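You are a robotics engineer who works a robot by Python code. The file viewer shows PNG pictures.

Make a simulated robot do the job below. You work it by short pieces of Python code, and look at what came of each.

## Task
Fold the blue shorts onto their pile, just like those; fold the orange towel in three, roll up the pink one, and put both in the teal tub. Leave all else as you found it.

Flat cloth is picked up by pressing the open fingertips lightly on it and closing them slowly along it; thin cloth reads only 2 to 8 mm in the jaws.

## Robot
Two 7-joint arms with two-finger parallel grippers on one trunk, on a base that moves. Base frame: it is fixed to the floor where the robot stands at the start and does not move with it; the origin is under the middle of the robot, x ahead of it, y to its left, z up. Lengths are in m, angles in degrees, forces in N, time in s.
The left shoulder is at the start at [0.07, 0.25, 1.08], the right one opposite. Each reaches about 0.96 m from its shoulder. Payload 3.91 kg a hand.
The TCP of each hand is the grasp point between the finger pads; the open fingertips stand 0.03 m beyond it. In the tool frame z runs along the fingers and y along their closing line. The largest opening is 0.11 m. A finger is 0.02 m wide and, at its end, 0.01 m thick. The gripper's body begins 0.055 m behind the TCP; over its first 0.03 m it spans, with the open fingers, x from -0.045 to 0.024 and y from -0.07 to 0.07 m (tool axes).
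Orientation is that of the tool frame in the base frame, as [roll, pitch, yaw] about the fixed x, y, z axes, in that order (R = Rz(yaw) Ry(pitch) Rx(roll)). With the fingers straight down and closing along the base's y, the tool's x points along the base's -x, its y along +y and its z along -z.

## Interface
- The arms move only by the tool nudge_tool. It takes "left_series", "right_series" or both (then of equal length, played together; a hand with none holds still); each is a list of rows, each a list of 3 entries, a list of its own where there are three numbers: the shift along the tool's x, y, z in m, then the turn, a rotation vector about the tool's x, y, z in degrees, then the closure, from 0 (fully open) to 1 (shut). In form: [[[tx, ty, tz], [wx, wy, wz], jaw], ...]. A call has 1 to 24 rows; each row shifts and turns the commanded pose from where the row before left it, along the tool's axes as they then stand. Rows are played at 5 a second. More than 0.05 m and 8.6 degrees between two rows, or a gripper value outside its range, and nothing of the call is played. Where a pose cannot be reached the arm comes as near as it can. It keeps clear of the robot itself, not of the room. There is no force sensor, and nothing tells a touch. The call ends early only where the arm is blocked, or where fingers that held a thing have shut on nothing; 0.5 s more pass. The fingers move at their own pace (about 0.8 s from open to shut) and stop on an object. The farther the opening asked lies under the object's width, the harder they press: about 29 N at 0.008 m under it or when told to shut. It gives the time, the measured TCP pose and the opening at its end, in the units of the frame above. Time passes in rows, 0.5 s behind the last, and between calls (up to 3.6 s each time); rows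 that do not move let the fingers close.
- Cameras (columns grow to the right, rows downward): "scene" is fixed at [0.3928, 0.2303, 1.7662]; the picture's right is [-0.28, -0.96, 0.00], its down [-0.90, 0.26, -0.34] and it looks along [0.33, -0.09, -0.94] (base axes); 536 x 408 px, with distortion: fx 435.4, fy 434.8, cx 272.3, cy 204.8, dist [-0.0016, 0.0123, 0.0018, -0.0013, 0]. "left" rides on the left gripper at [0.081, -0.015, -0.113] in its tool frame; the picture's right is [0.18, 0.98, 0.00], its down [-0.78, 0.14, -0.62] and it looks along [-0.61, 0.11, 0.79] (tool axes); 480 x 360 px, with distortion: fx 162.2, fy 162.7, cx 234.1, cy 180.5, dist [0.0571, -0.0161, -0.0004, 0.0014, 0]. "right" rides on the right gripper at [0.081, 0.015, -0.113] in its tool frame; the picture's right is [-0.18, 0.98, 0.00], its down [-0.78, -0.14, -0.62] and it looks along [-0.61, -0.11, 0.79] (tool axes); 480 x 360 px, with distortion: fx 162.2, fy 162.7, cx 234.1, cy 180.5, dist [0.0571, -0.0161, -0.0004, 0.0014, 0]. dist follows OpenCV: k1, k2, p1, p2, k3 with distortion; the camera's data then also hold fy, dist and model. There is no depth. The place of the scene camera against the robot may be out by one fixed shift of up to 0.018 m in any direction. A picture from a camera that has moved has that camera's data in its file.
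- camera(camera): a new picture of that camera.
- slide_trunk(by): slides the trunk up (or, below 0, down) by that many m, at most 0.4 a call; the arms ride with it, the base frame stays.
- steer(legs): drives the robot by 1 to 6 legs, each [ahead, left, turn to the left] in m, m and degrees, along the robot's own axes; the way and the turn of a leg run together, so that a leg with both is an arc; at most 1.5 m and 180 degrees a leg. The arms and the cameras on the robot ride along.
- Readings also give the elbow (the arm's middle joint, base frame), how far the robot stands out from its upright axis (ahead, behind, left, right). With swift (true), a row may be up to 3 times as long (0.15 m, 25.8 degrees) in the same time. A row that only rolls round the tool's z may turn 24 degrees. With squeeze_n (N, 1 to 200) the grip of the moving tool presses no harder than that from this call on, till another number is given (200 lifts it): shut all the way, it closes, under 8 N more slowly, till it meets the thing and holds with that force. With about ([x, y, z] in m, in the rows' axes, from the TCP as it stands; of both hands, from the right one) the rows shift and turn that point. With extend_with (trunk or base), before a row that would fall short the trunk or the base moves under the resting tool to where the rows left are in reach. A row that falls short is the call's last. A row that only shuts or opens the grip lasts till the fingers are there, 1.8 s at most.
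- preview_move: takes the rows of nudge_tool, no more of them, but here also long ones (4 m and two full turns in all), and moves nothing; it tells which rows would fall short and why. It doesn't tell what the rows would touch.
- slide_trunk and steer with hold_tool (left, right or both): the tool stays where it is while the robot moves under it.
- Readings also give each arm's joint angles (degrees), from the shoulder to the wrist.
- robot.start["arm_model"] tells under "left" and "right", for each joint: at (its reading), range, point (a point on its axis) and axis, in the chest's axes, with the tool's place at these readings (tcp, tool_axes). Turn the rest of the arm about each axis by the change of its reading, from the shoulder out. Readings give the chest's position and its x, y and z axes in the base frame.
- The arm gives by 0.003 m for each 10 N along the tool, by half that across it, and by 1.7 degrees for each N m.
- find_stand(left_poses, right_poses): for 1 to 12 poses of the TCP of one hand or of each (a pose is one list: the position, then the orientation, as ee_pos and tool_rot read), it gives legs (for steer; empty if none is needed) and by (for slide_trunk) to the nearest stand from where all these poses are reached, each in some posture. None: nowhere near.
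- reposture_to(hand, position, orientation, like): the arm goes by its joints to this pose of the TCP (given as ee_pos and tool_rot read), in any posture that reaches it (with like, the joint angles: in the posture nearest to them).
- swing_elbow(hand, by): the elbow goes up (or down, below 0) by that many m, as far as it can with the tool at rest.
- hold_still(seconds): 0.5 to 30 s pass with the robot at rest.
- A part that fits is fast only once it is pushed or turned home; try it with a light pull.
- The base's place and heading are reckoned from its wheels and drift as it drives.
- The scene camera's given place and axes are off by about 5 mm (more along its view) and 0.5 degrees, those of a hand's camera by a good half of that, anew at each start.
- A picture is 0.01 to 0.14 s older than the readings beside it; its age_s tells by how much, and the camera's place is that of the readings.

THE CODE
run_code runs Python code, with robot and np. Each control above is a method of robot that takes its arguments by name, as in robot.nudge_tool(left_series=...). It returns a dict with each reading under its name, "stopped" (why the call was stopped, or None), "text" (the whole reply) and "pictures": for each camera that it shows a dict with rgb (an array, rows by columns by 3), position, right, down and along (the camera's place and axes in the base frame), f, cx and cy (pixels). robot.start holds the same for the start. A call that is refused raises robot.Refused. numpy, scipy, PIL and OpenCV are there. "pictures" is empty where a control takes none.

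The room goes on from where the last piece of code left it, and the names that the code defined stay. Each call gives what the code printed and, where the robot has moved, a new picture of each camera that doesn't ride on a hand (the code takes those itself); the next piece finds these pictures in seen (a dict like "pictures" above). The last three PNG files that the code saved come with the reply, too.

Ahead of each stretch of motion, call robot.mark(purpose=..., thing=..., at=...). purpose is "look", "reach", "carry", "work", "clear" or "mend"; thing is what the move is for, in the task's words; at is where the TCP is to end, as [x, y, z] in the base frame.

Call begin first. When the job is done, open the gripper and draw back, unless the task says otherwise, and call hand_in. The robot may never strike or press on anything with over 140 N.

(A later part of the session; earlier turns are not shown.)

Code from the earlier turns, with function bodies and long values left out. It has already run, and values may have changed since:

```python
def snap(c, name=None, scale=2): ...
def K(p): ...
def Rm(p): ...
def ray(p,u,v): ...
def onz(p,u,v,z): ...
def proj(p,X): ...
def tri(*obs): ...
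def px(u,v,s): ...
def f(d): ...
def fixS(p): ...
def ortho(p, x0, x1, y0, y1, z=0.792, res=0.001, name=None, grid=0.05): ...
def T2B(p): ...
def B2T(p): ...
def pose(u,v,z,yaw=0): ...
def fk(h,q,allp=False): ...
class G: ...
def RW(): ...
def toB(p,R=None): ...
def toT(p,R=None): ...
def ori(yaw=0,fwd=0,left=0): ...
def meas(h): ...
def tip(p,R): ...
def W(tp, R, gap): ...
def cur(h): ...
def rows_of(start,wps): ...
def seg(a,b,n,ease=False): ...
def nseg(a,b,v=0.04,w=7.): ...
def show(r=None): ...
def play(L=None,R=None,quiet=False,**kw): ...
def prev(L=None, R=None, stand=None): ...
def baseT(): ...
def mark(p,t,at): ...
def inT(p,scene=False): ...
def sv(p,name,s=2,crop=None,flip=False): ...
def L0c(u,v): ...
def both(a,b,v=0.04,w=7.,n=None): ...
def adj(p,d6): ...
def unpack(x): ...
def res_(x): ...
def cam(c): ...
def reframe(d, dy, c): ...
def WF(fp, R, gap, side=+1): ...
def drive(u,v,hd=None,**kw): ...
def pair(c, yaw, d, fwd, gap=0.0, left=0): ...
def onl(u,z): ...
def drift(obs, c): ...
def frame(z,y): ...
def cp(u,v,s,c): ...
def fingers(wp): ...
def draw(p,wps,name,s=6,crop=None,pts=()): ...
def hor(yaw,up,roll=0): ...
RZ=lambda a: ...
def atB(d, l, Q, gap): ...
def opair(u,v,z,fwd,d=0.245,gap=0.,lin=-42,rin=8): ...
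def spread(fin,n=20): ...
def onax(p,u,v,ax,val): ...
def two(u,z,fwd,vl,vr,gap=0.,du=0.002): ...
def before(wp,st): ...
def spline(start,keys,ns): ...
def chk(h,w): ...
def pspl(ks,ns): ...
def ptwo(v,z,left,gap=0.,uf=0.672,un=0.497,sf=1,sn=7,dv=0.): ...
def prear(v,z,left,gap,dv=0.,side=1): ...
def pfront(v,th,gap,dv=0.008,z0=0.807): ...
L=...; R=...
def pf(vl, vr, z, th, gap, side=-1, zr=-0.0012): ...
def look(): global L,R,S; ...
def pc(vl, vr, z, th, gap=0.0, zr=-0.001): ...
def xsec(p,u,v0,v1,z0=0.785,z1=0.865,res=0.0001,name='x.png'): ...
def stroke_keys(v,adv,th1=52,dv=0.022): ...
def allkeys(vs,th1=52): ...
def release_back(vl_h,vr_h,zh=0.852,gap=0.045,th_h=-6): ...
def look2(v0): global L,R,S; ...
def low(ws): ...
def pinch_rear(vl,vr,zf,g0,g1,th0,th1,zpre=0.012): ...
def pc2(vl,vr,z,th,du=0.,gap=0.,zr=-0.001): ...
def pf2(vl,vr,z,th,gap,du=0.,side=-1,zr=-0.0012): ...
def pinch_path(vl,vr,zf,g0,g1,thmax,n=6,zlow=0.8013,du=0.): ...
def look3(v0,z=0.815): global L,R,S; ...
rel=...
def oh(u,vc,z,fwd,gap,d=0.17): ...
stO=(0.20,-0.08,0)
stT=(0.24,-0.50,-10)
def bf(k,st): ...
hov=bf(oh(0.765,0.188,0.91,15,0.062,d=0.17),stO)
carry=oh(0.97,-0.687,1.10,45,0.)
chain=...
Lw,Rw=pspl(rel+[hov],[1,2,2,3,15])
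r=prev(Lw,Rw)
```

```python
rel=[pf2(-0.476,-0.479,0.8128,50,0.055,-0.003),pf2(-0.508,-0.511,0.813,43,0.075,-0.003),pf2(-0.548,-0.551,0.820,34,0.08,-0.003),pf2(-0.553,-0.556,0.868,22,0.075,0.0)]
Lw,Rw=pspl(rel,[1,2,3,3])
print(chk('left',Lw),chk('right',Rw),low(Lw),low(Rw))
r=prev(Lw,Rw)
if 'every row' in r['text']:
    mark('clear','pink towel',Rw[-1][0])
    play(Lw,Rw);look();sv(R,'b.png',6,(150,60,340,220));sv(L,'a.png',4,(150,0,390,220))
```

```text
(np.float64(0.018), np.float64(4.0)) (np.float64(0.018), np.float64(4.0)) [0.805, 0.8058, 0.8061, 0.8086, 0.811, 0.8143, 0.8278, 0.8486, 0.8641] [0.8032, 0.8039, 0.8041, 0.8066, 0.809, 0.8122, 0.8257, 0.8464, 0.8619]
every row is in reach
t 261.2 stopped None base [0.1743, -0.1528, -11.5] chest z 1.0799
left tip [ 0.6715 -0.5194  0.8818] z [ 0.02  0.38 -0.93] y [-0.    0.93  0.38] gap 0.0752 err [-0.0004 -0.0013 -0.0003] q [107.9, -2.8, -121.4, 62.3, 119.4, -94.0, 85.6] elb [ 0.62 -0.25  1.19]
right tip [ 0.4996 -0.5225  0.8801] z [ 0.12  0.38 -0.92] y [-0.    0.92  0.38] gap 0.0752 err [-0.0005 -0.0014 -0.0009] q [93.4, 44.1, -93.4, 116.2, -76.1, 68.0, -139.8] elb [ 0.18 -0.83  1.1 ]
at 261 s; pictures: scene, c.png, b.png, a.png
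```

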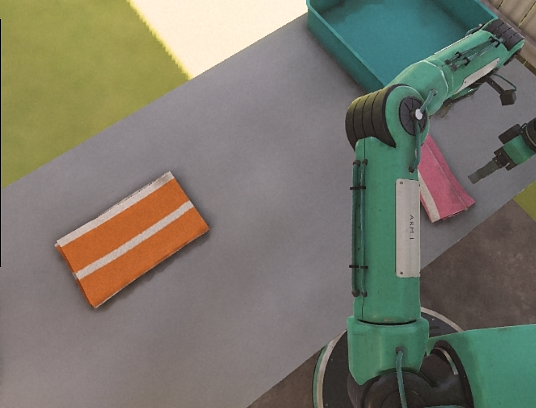

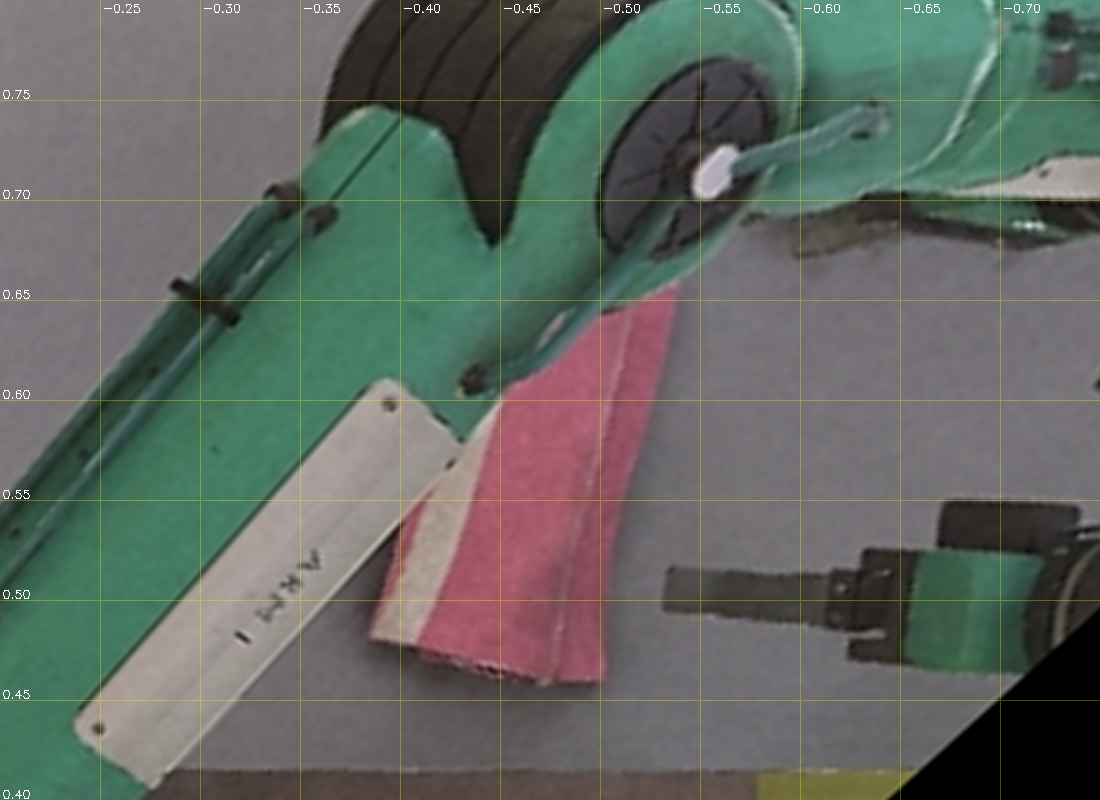

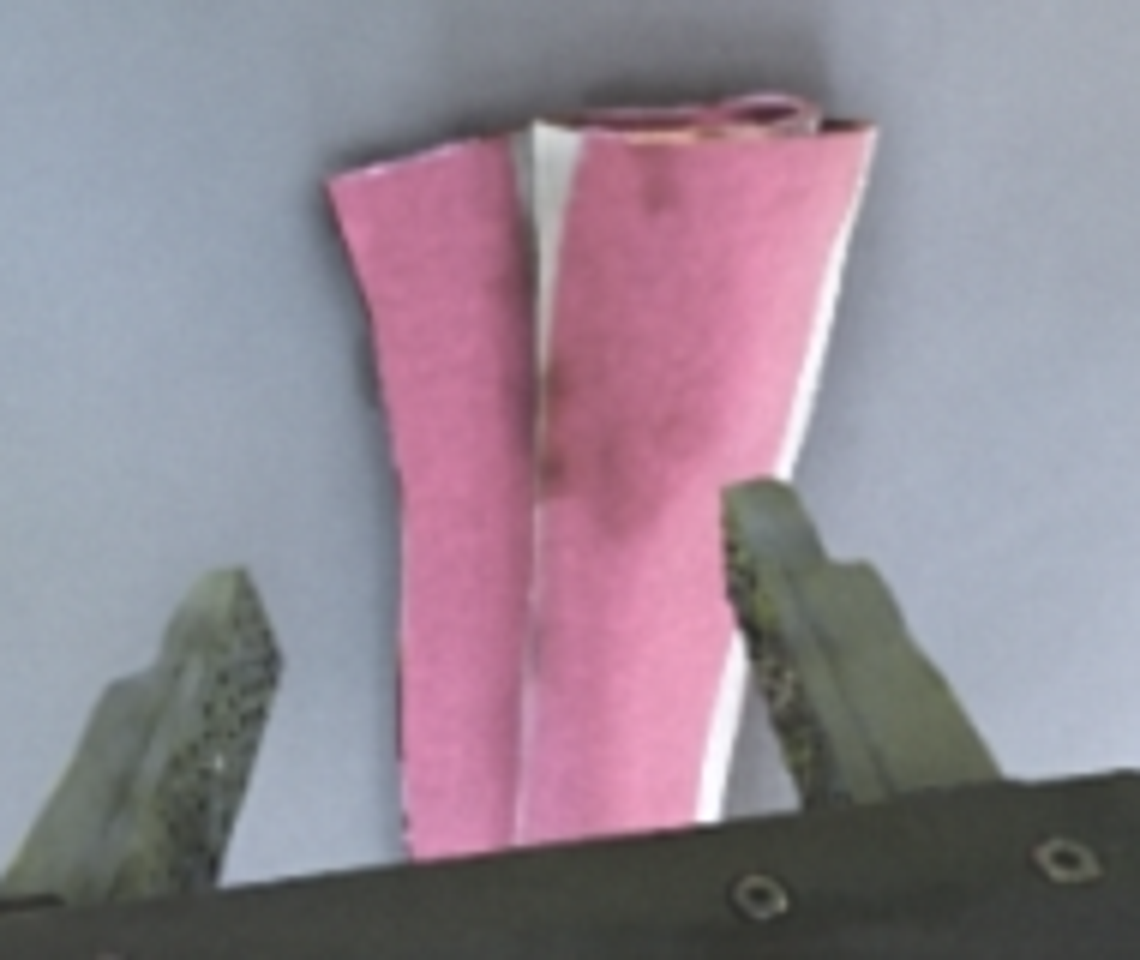

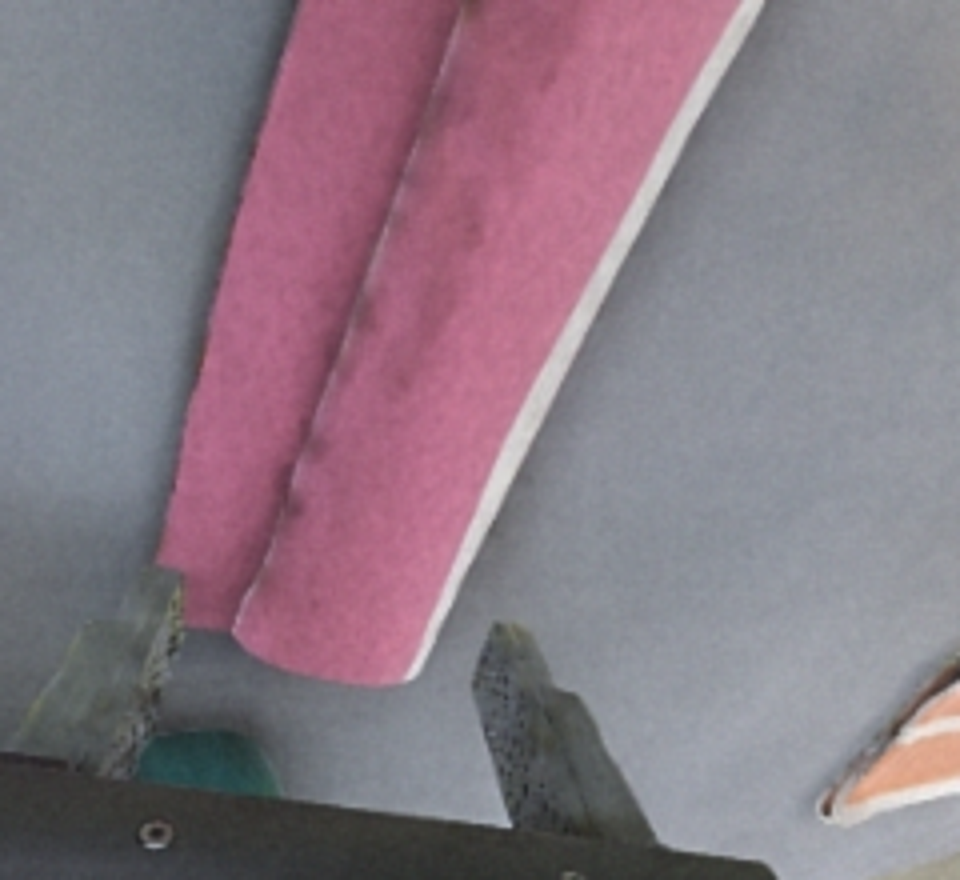

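```python
ortho(L,0.5,0.78,-0.6,-0.36,z=0.815,res=0.00025,name='a.png')
ortho(R,0.42,0.66,-0.6,-0.36,z=0.815,res=0.00025,name='b.png')
sv(L,'c.png',10,(190,120,290,200))
```

```text
at 261 s; pictures: a.png, b.png, c.png
```

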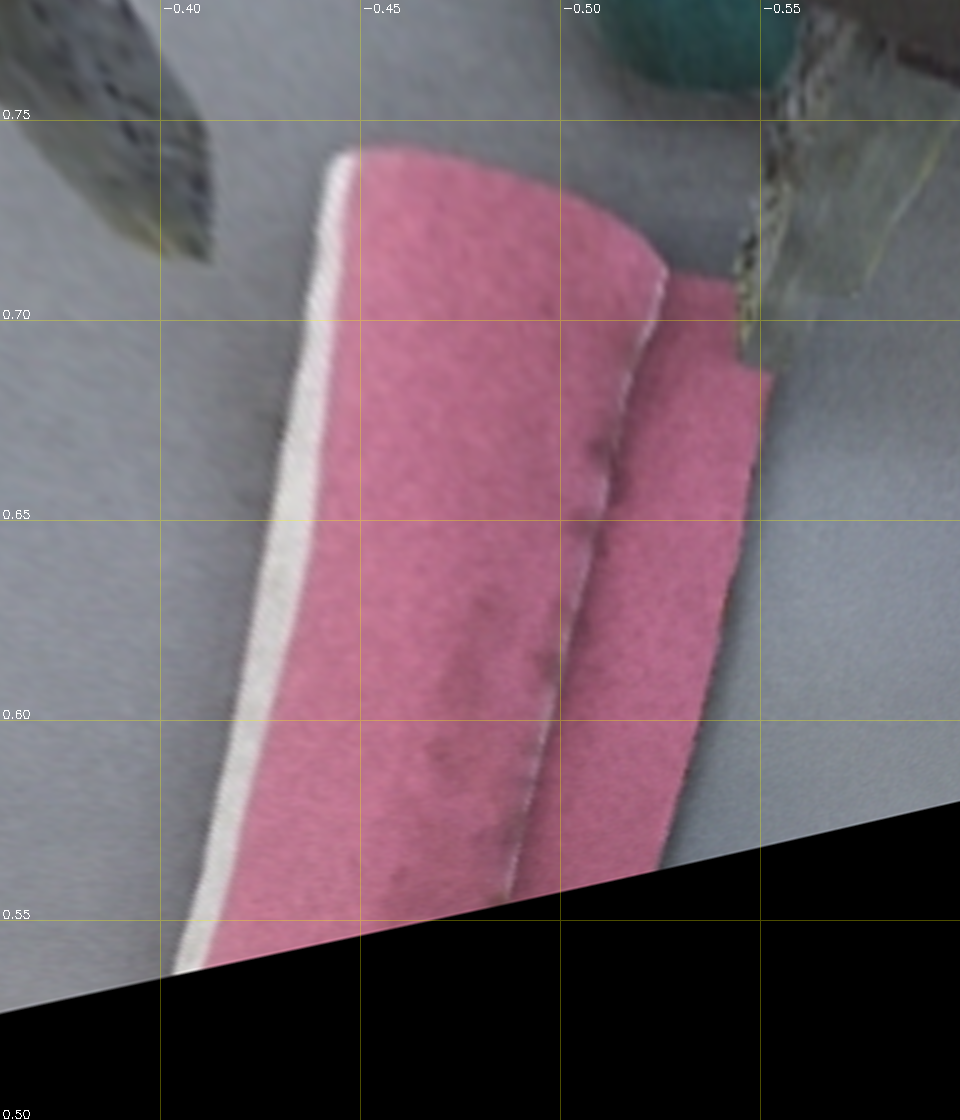

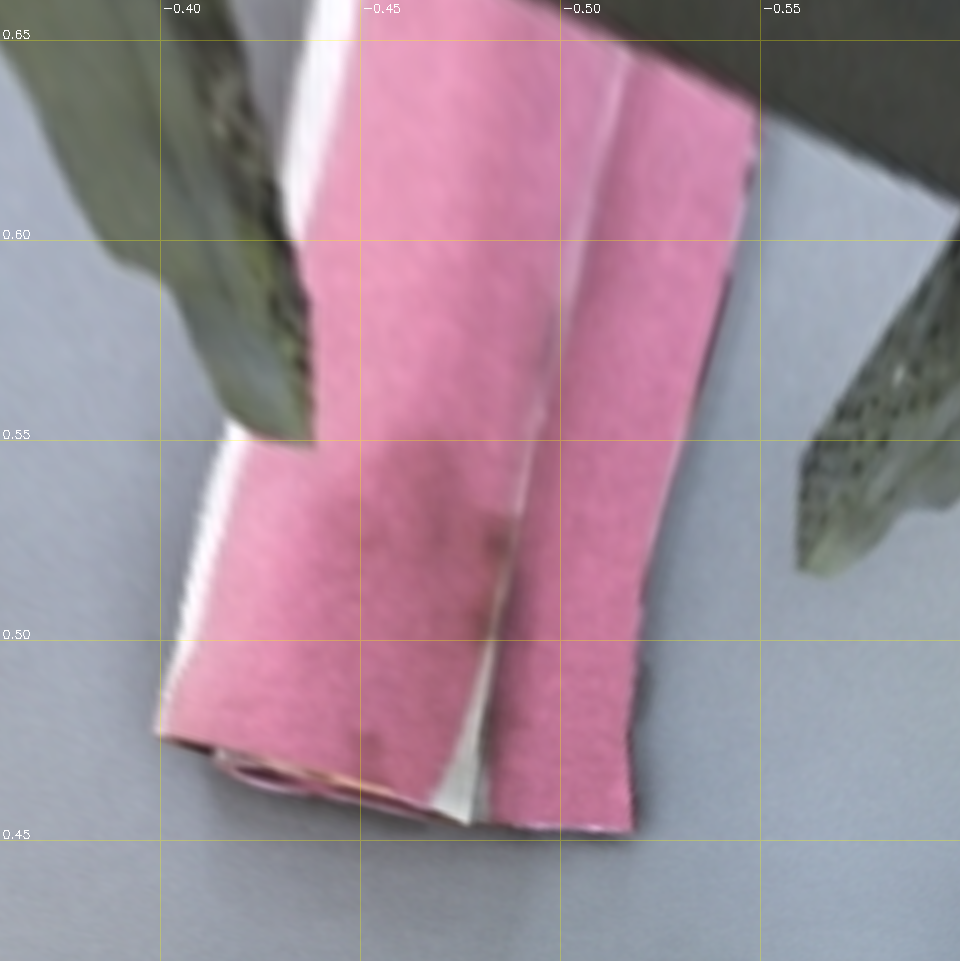

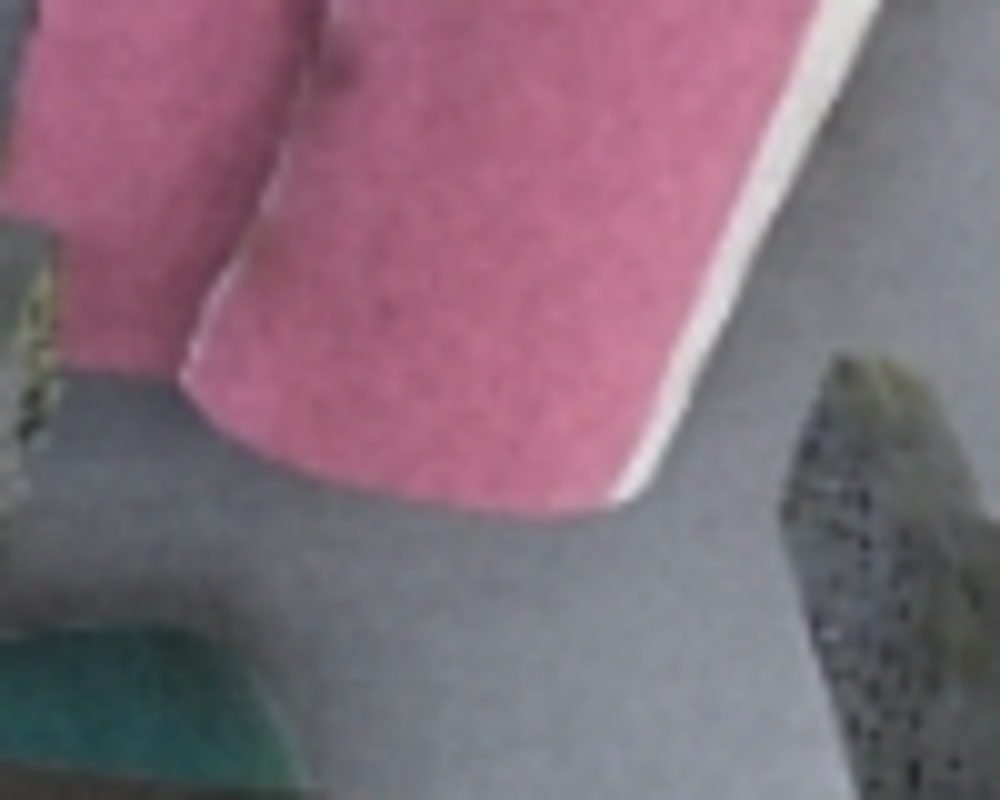

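```python
def pg(Pl,Pr,z,th,gap,yaw,side=-1,zr=-0.0012):
    # Pl,Pr: (u,v) of the front finger's inner tip edge (side 0: tip centre); roll axis turned by yaw
    Z=RZ(yaw)
    return WF([Pl[0],Pl[1],z],Z@ori(0,1,th),gap,side),WF([Pr[0],Pr[1],z+zr],Z@ori(0,7,th),gap,side)
k=pg((0.672,-0.466),(0.504,-0.430),0.860,-8,0.048,-12)
Lw,Rw=both(k[0],k[1],n=6)
print(chk('left',Lw),chk('right',Rw),low(Lw),low(Rw))
r=prev(Lw,Rw)
if 'every row' in r['text']:
    mark('mend','pink towel',Rw[-1][0])
    play(Lw,Rw);look3(-0.41,0.817)
```

```text
(np.float64(0.019), np.float64(6.6)) (np.float64(0.027), np.float64(6.6)) [0.8644, 0.8646, 0.8644, 0.8635, 0.8569, 0.8518] [0.8622, 0.8624, 0.8621, 0.8613, 0.8546, 0.8495]
every row is in reach
t 263.5 stopped None base [0.1743, -0.1528, -11.5] chest z 1.0802
left tip [ 0.6767 -0.4433  0.8564] z [-0.01 -0.14 -0.99] y [ 0.2   0.97 -0.14] gap 0.0483 err [-0.0002 -0.0005 -0.0003] q [110.4, 25.8, -118.0, 97.9, 106.5, -61.6, 83.3] elb [ 0.69 -0.06  1.2 ]
right tip [ 0.5087 -0.4072  0.8554] z [ 0.09 -0.16 -0.98] y [ 0.21  0.97 -0.14] gap 0.0483 err [-0.0003 -0.0005 -0.    ] q [103.1, 12.2, -103.1, 116.7, -91.0, 82.4, -95.3] elb [ 0.35 -0.7   1.17]
at 264 s; pictures: scene, a.png, b.png, c.png
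```

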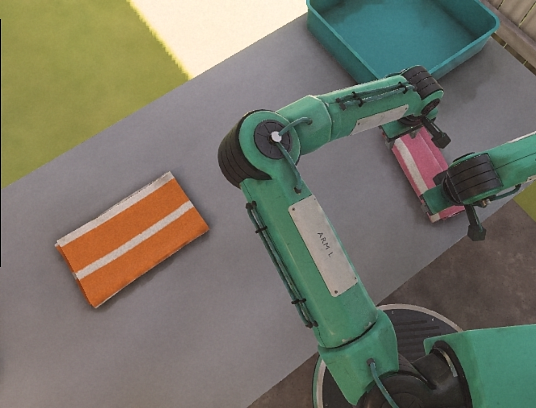

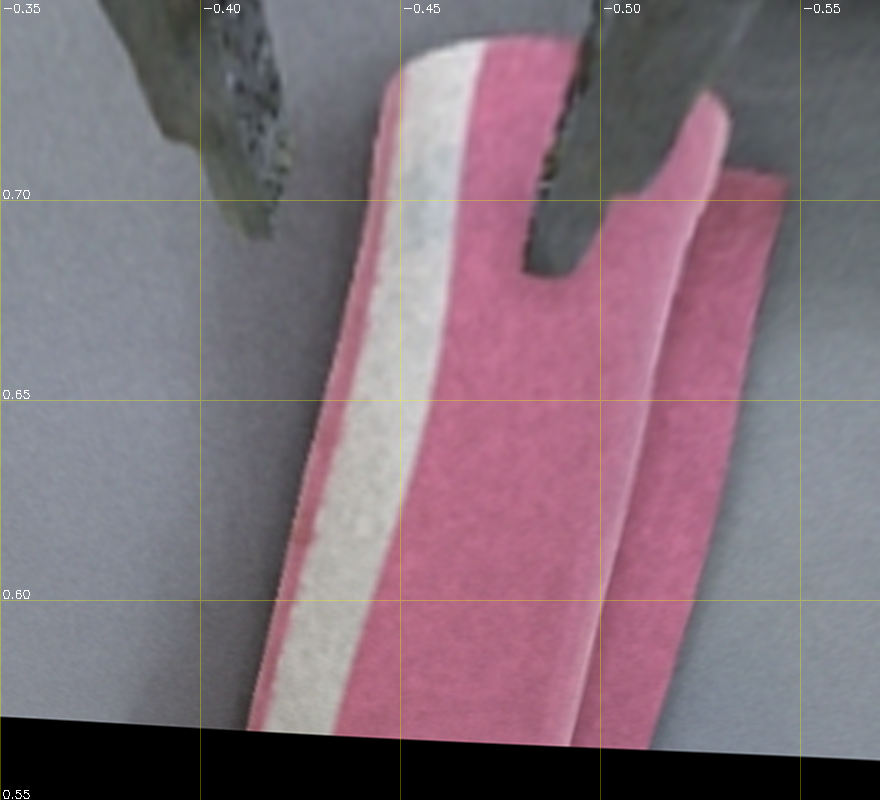

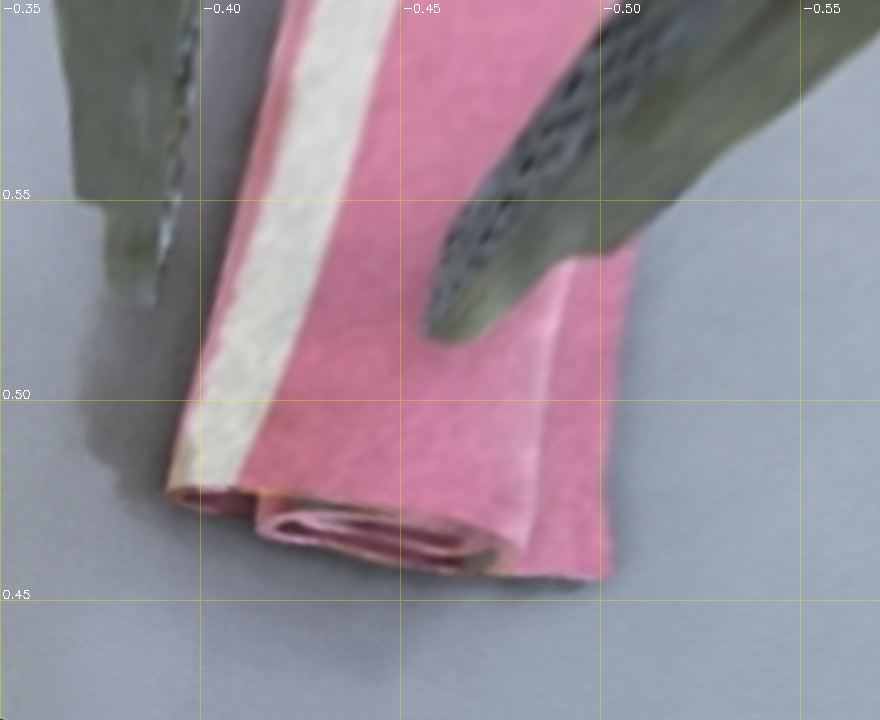

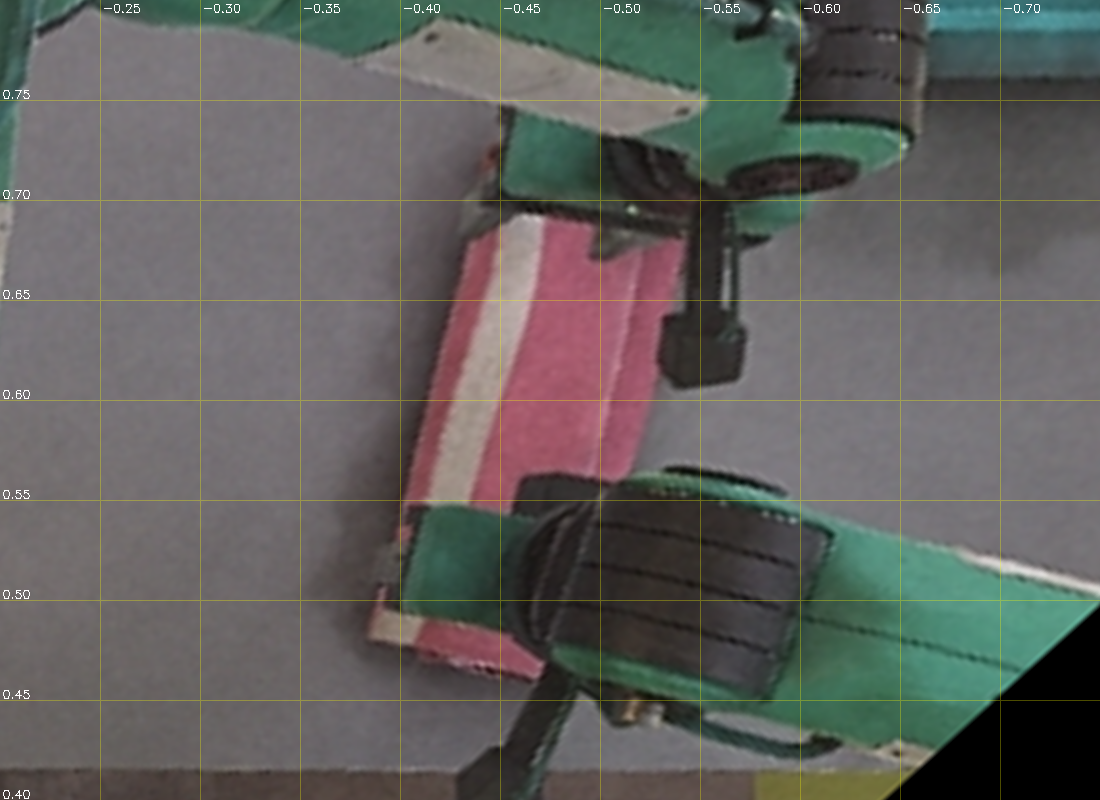

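```python
Pl,Pr=(0.668,-0.4755),(0.503,-0.4505)
def thf(gp,z,zlow=0.8083,thmax=34): return -min(thmax,np.degrees(np.arcsin(np.clip((z-zlow)/(gp+0.01),0,1))))
pre=pg(Pl,Pr,0.846,-16,0.037,-10);k0=pg(Pl,Pr,0.8225,thf(0.036,0.8225),0.036,-10)
Lw,Rw=pspl([pre,k0],[2,3])
for i in range(1,5):
    t=i/4;gp=0.036-0.016*t;z=0.8225-0.001*t
    k=pg(Pl,Pr,z,thf(gp,z),gp,-10);Lw.append(k[0]);Rw.append(k[1])
for w in (Lw,Rw): w+= [(w[-1][0],w[-1][1],1.0)]
print(chk('left',Lw),chk('right',Rw),low(Lw),low(Rw))
draw(R,[Rw[4]],'b.png',6,(140,60,330,220));draw(L,[Lw[4]],'a.png',5,(140,40,340,220))
r=prev(Lw,Rw)
if 'every row' in r['text']:
    mark('mend','pink towel',Rw[-1][0])
    play(Lw,Rw);look()
```

```text
(np.float64(0.011), np.float64(4.1)) (np.float64(0.015), np.float64(4.1)) [0.8427, 0.8329, 0.8236, 0.8143, 0.8081, 0.8081, 0.8081, 0.8081, 0.8081, 0.8125] [0.8405, 0.8307, 0.8214, 0.8121, 0.8059, 0.806, 0.806, 0.806, 0.806, 0.8104]
every row is in reach
t 266.8 stopped None base [0.1743, -0.1528, -11.5] chest z 1.08
left tip [ 0.6686 -0.4668  0.818 ] z [-0.06 -0.44 -0.9 ] y [ 0.16  0.88 -0.44] gap 0.0084 err [-0.0008 -0.0002  0.0009] q [103.5, 31.8, -117.3, 102.5, 97.9, -42.1, 87.0] elb [ 0.7  -0.03  1.15]
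right tip [ 0.5055 -0.4412  0.8167] z [ 0.05 -0.46 -0.89] y [ 0.15  0.88 -0.44] gap 0.0122 err [0.0008 0.0006 0.0008] q [103.4, 4.4, -112.1, 113.5, -95.3, 91.2, -94.7] elb [ 0.38 -0.66  1.17]
at 267 s; pictures: scene, b.png, a.png, c.png
```

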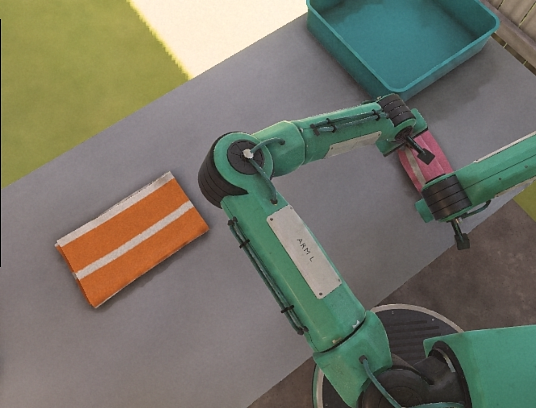

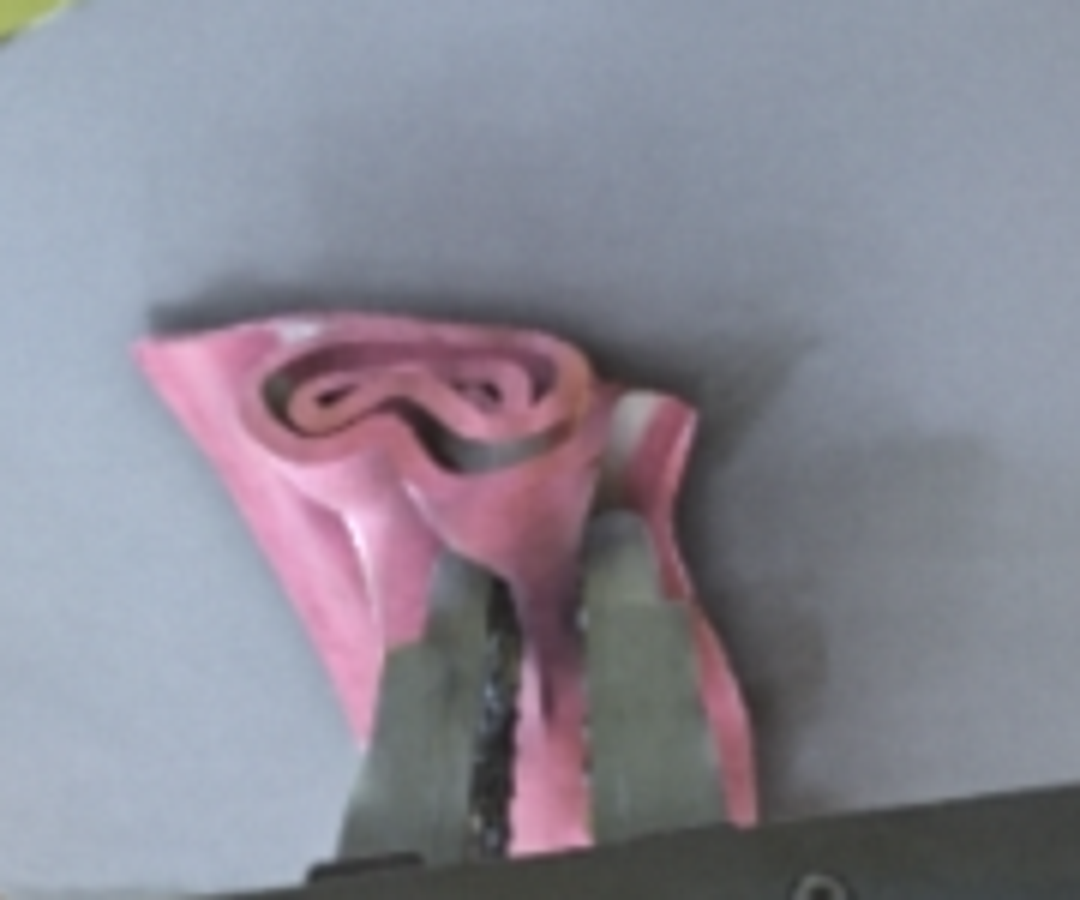

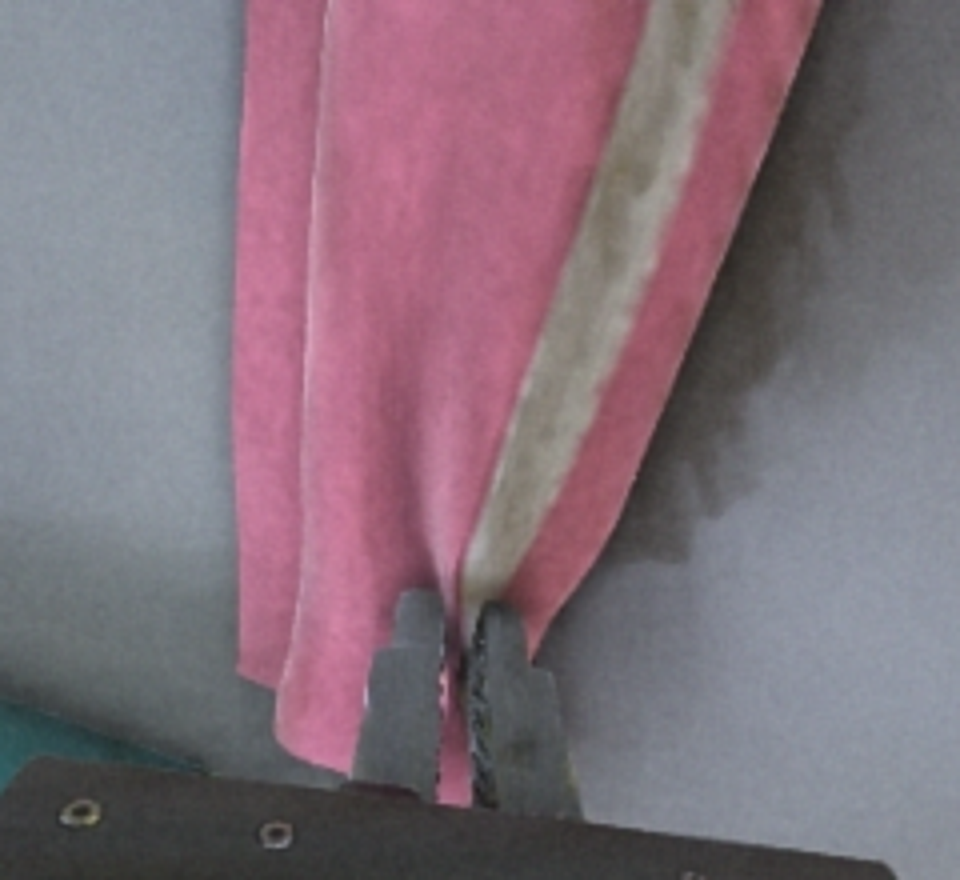

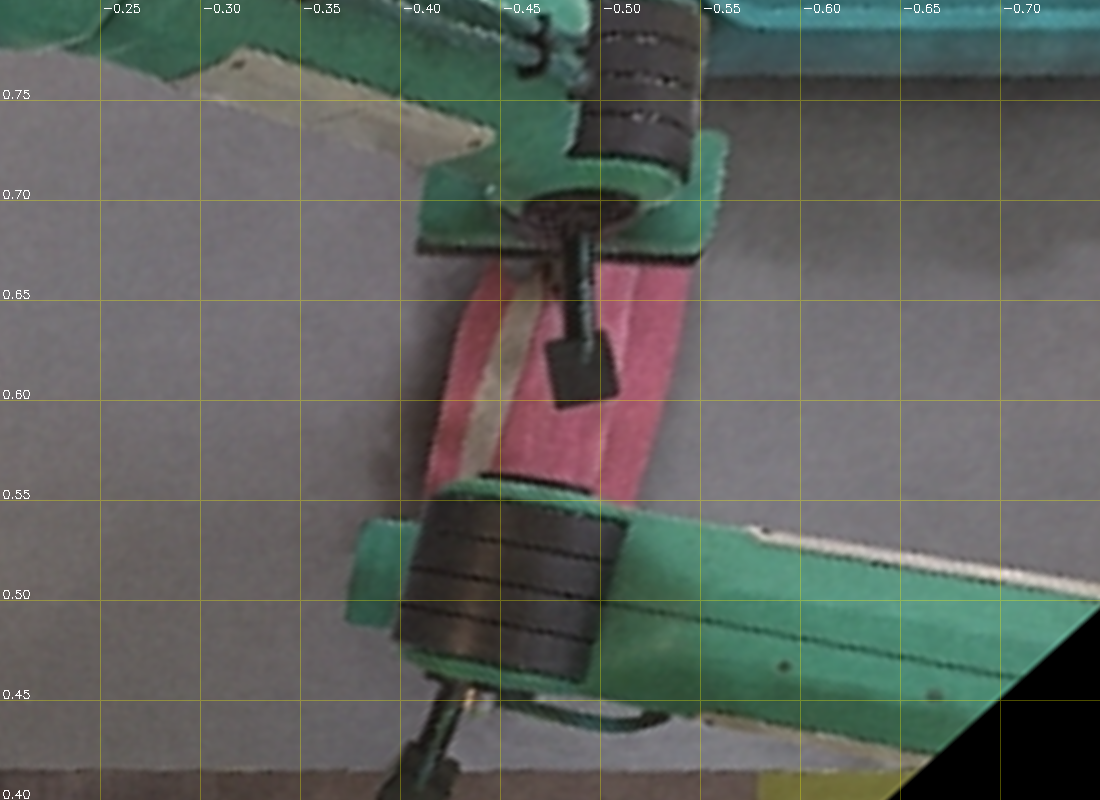

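```python
def pq(vl,vr,z,th,gap=0.,side=0,ul=0.670,ur=0.504):
    yaw=np.degrees(np.arctan2(vl-vr,ul-ur))
    return pg((ul,vl),(ur,vr),z,th,gap,yaw,side,zr=-0.001)
ks=[pq(-0.447,-0.427,0.838,-14),pq(-0.402,-0.396,0.860,3),pq(-0.428,-0.424,0.855,24),pq(-0.453,-0.450,0.840,40),pq(-0.463,-0.460,0.824,48)]
Lw,Rw=pspl(ks,[3,3,3,3,2])
print(chk('left',Lw),chk('right',Rw),low(Lw))
r=prev(Lw,Rw)
if 'every row' in r['text']:
    mark('work','pink towel',Rw[-1][0])
    play(Lw,Rw);look()
```

```text
(np.float64(0.019), np.float64(7.0)) (np.float64(0.015), np.float64(7.0)) [0.8192, 0.8272, 0.8354, 0.8453, 0.8553, 0.8593, 0.8574, 0.8543, 0.8508, 0.8463, 0.8403, 0.8334, 0.8242, 0.8165]
every row is in reach
t 270.1 stopped None base [0.1743, -0.1528, -11.5] chest z 1.0793
left tip [ 0.6687 -0.4647  0.8247] z [ 0.03  0.74 -0.67] y [0.01 0.67 0.74] gap 0.0065 err [-0.0014 -0.0017  0.0007] q [99.2, -10.5, -131.1, 53.3, 117.6, -110.8, 81.0] elb [ 0.6  -0.29  1.13]
right tip [ 0.5039 -0.4611  0.8226] z [ 0.14  0.74 -0.66] y [0.01 0.67 0.75] gap 0.0106 err [-0.0002 -0.0012 -0.0005] q [74.3, 44.7, -87.6, 112.3, -64.8, 53.2, -153.3] elb [ 0.17 -0.83  1.  ]
at 270 s; pictures: scene, b.png, a.png, c.png
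```

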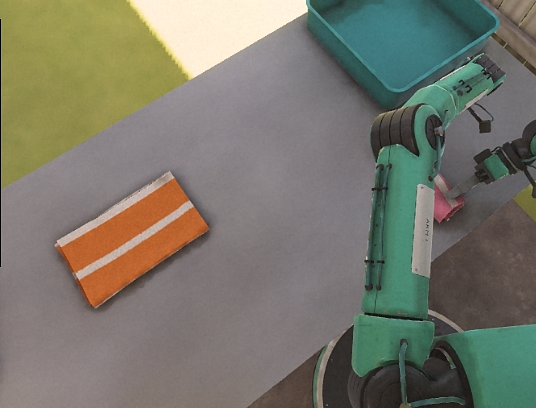

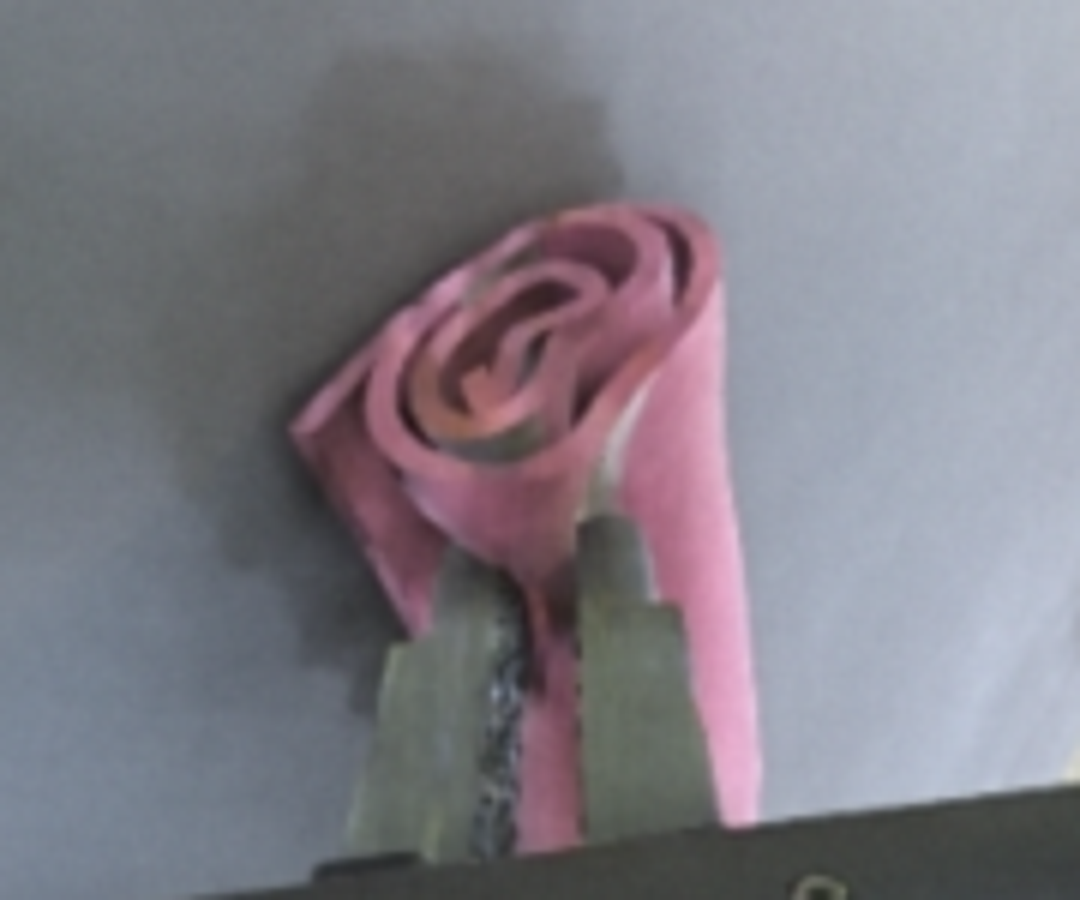

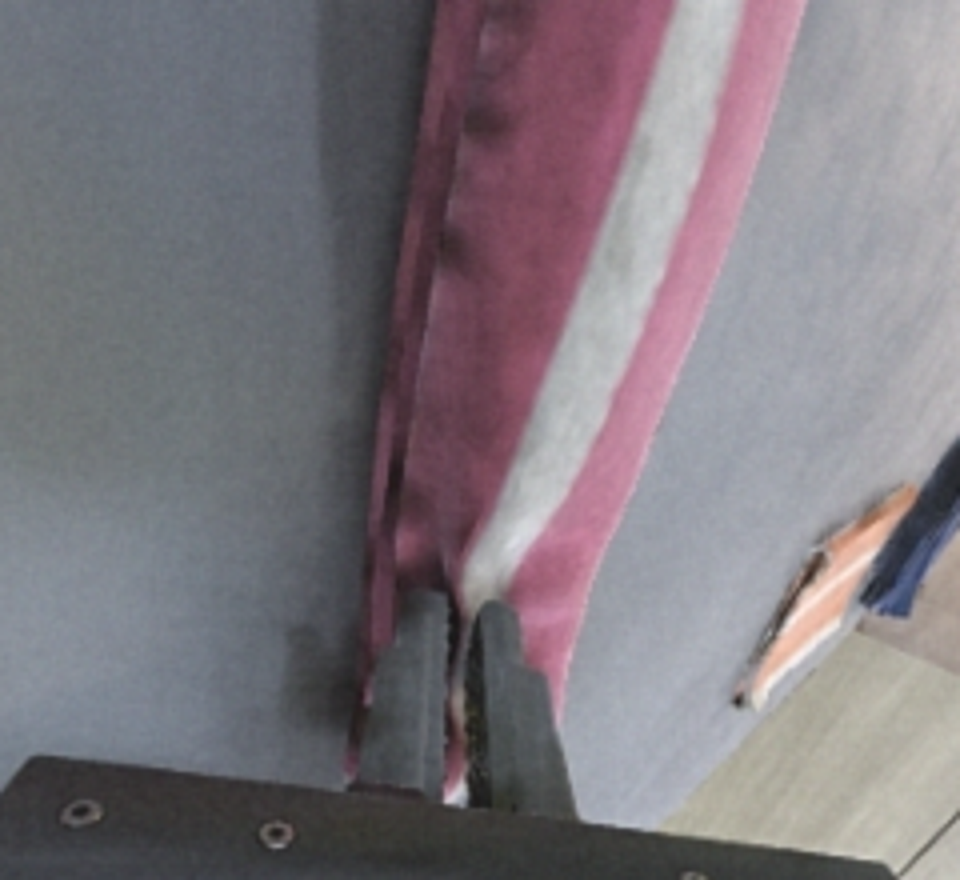

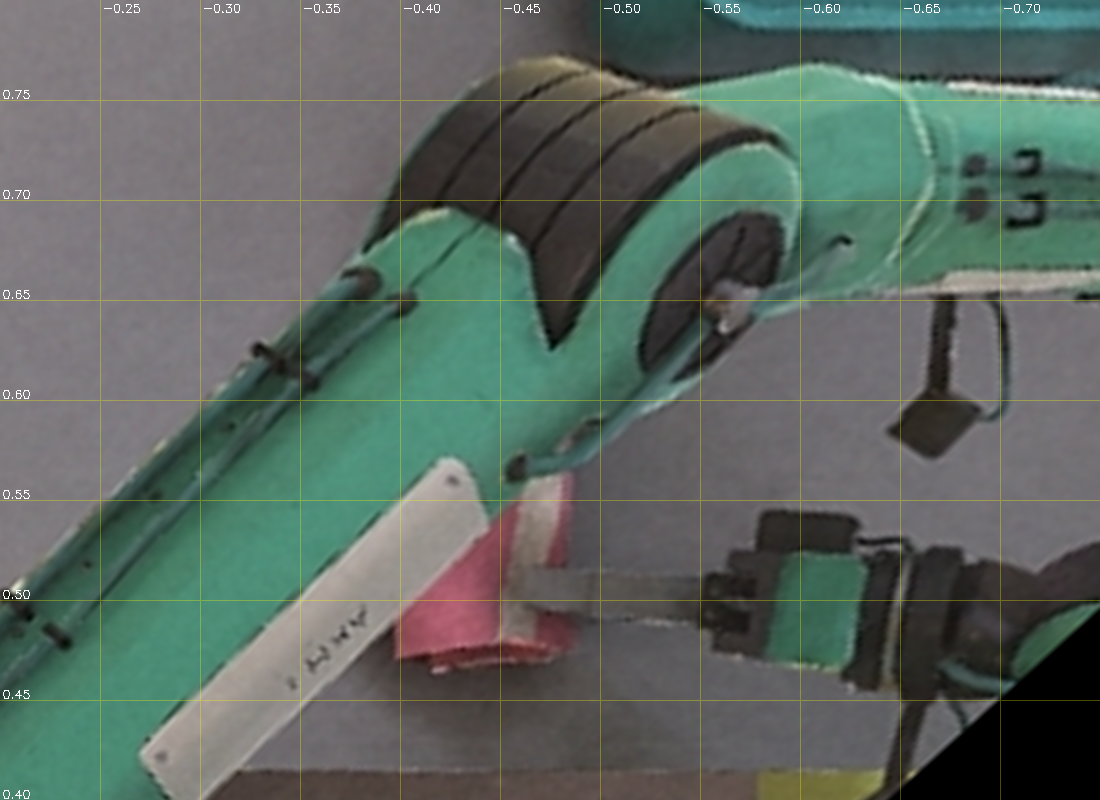

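```python
ks=[pq(-0.471,-0.468,0.823,47),pq(-0.474,-0.471,0.825,47,0.022),pq(-0.506,-0.503,0.838,41,0.024),pq(-0.516,-0.513,0.878,27,0.035)]
Lw,Rw=pspl(ks,[1,2,3,3])
Lw[1]=(Lw[1][0],Lw[1][1],1-0.018/0.11);Rw[1]=(Rw[1][0],Rw[1][1],1-0.02/0.11)
print(chk('left',Lw),chk('right',Rw),low(Lw),low(Rw))
r=prev(Lw,Rw)
if 'every row' in r['text']:
    mark('clear','pink towel',Rw[-1][0])
    play(Lw,Rw);look();sv(R,'b.png',6,(150,60,340,220));sv(L,'a.png',4,(150,0,390,220))
```

```text
(np.float64(0.018), np.float64(4.7)) (np.float64(0.018), np.float64(4.7)) [0.8156, 0.8096, 0.8095, 0.8124, 0.8172, 0.8234, 0.8358, 0.8531, 0.8654] [0.8139, 0.8072, 0.8078, 0.8107, 0.8154, 0.8216, 0.834, 0.8512, 0.8634]
every row is in reach
t 273.2 stopped None base [0.1743, -0.1528, -11.5] chest z 1.0792
left tip [ 0.6702 -0.5168  0.877 ] z [ 0.02  0.45 -0.89] y [0.02 0.89 0.45] gap 0.035 err [ 0.0002 -0.0008 -0.001 ] q [106.6, -5.3, -122.5, 59.0, 119.2, -98.2, 83.6] elb [ 0.61 -0.26  1.18]
right tip [ 0.504  -0.5138  0.8763] z [ 0.13  0.45 -0.88] y [0.02 0.89 0.46] gap 0.035 err [-0.0001 -0.0009 -0.0007] q [89.7, 44.6, -90.6, 115.3, -74.5, 66.2, -140.6] elb [ 0.18 -0.83  1.08]
at 273 s; pictures: scene, c.png, b.png, a.png
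```

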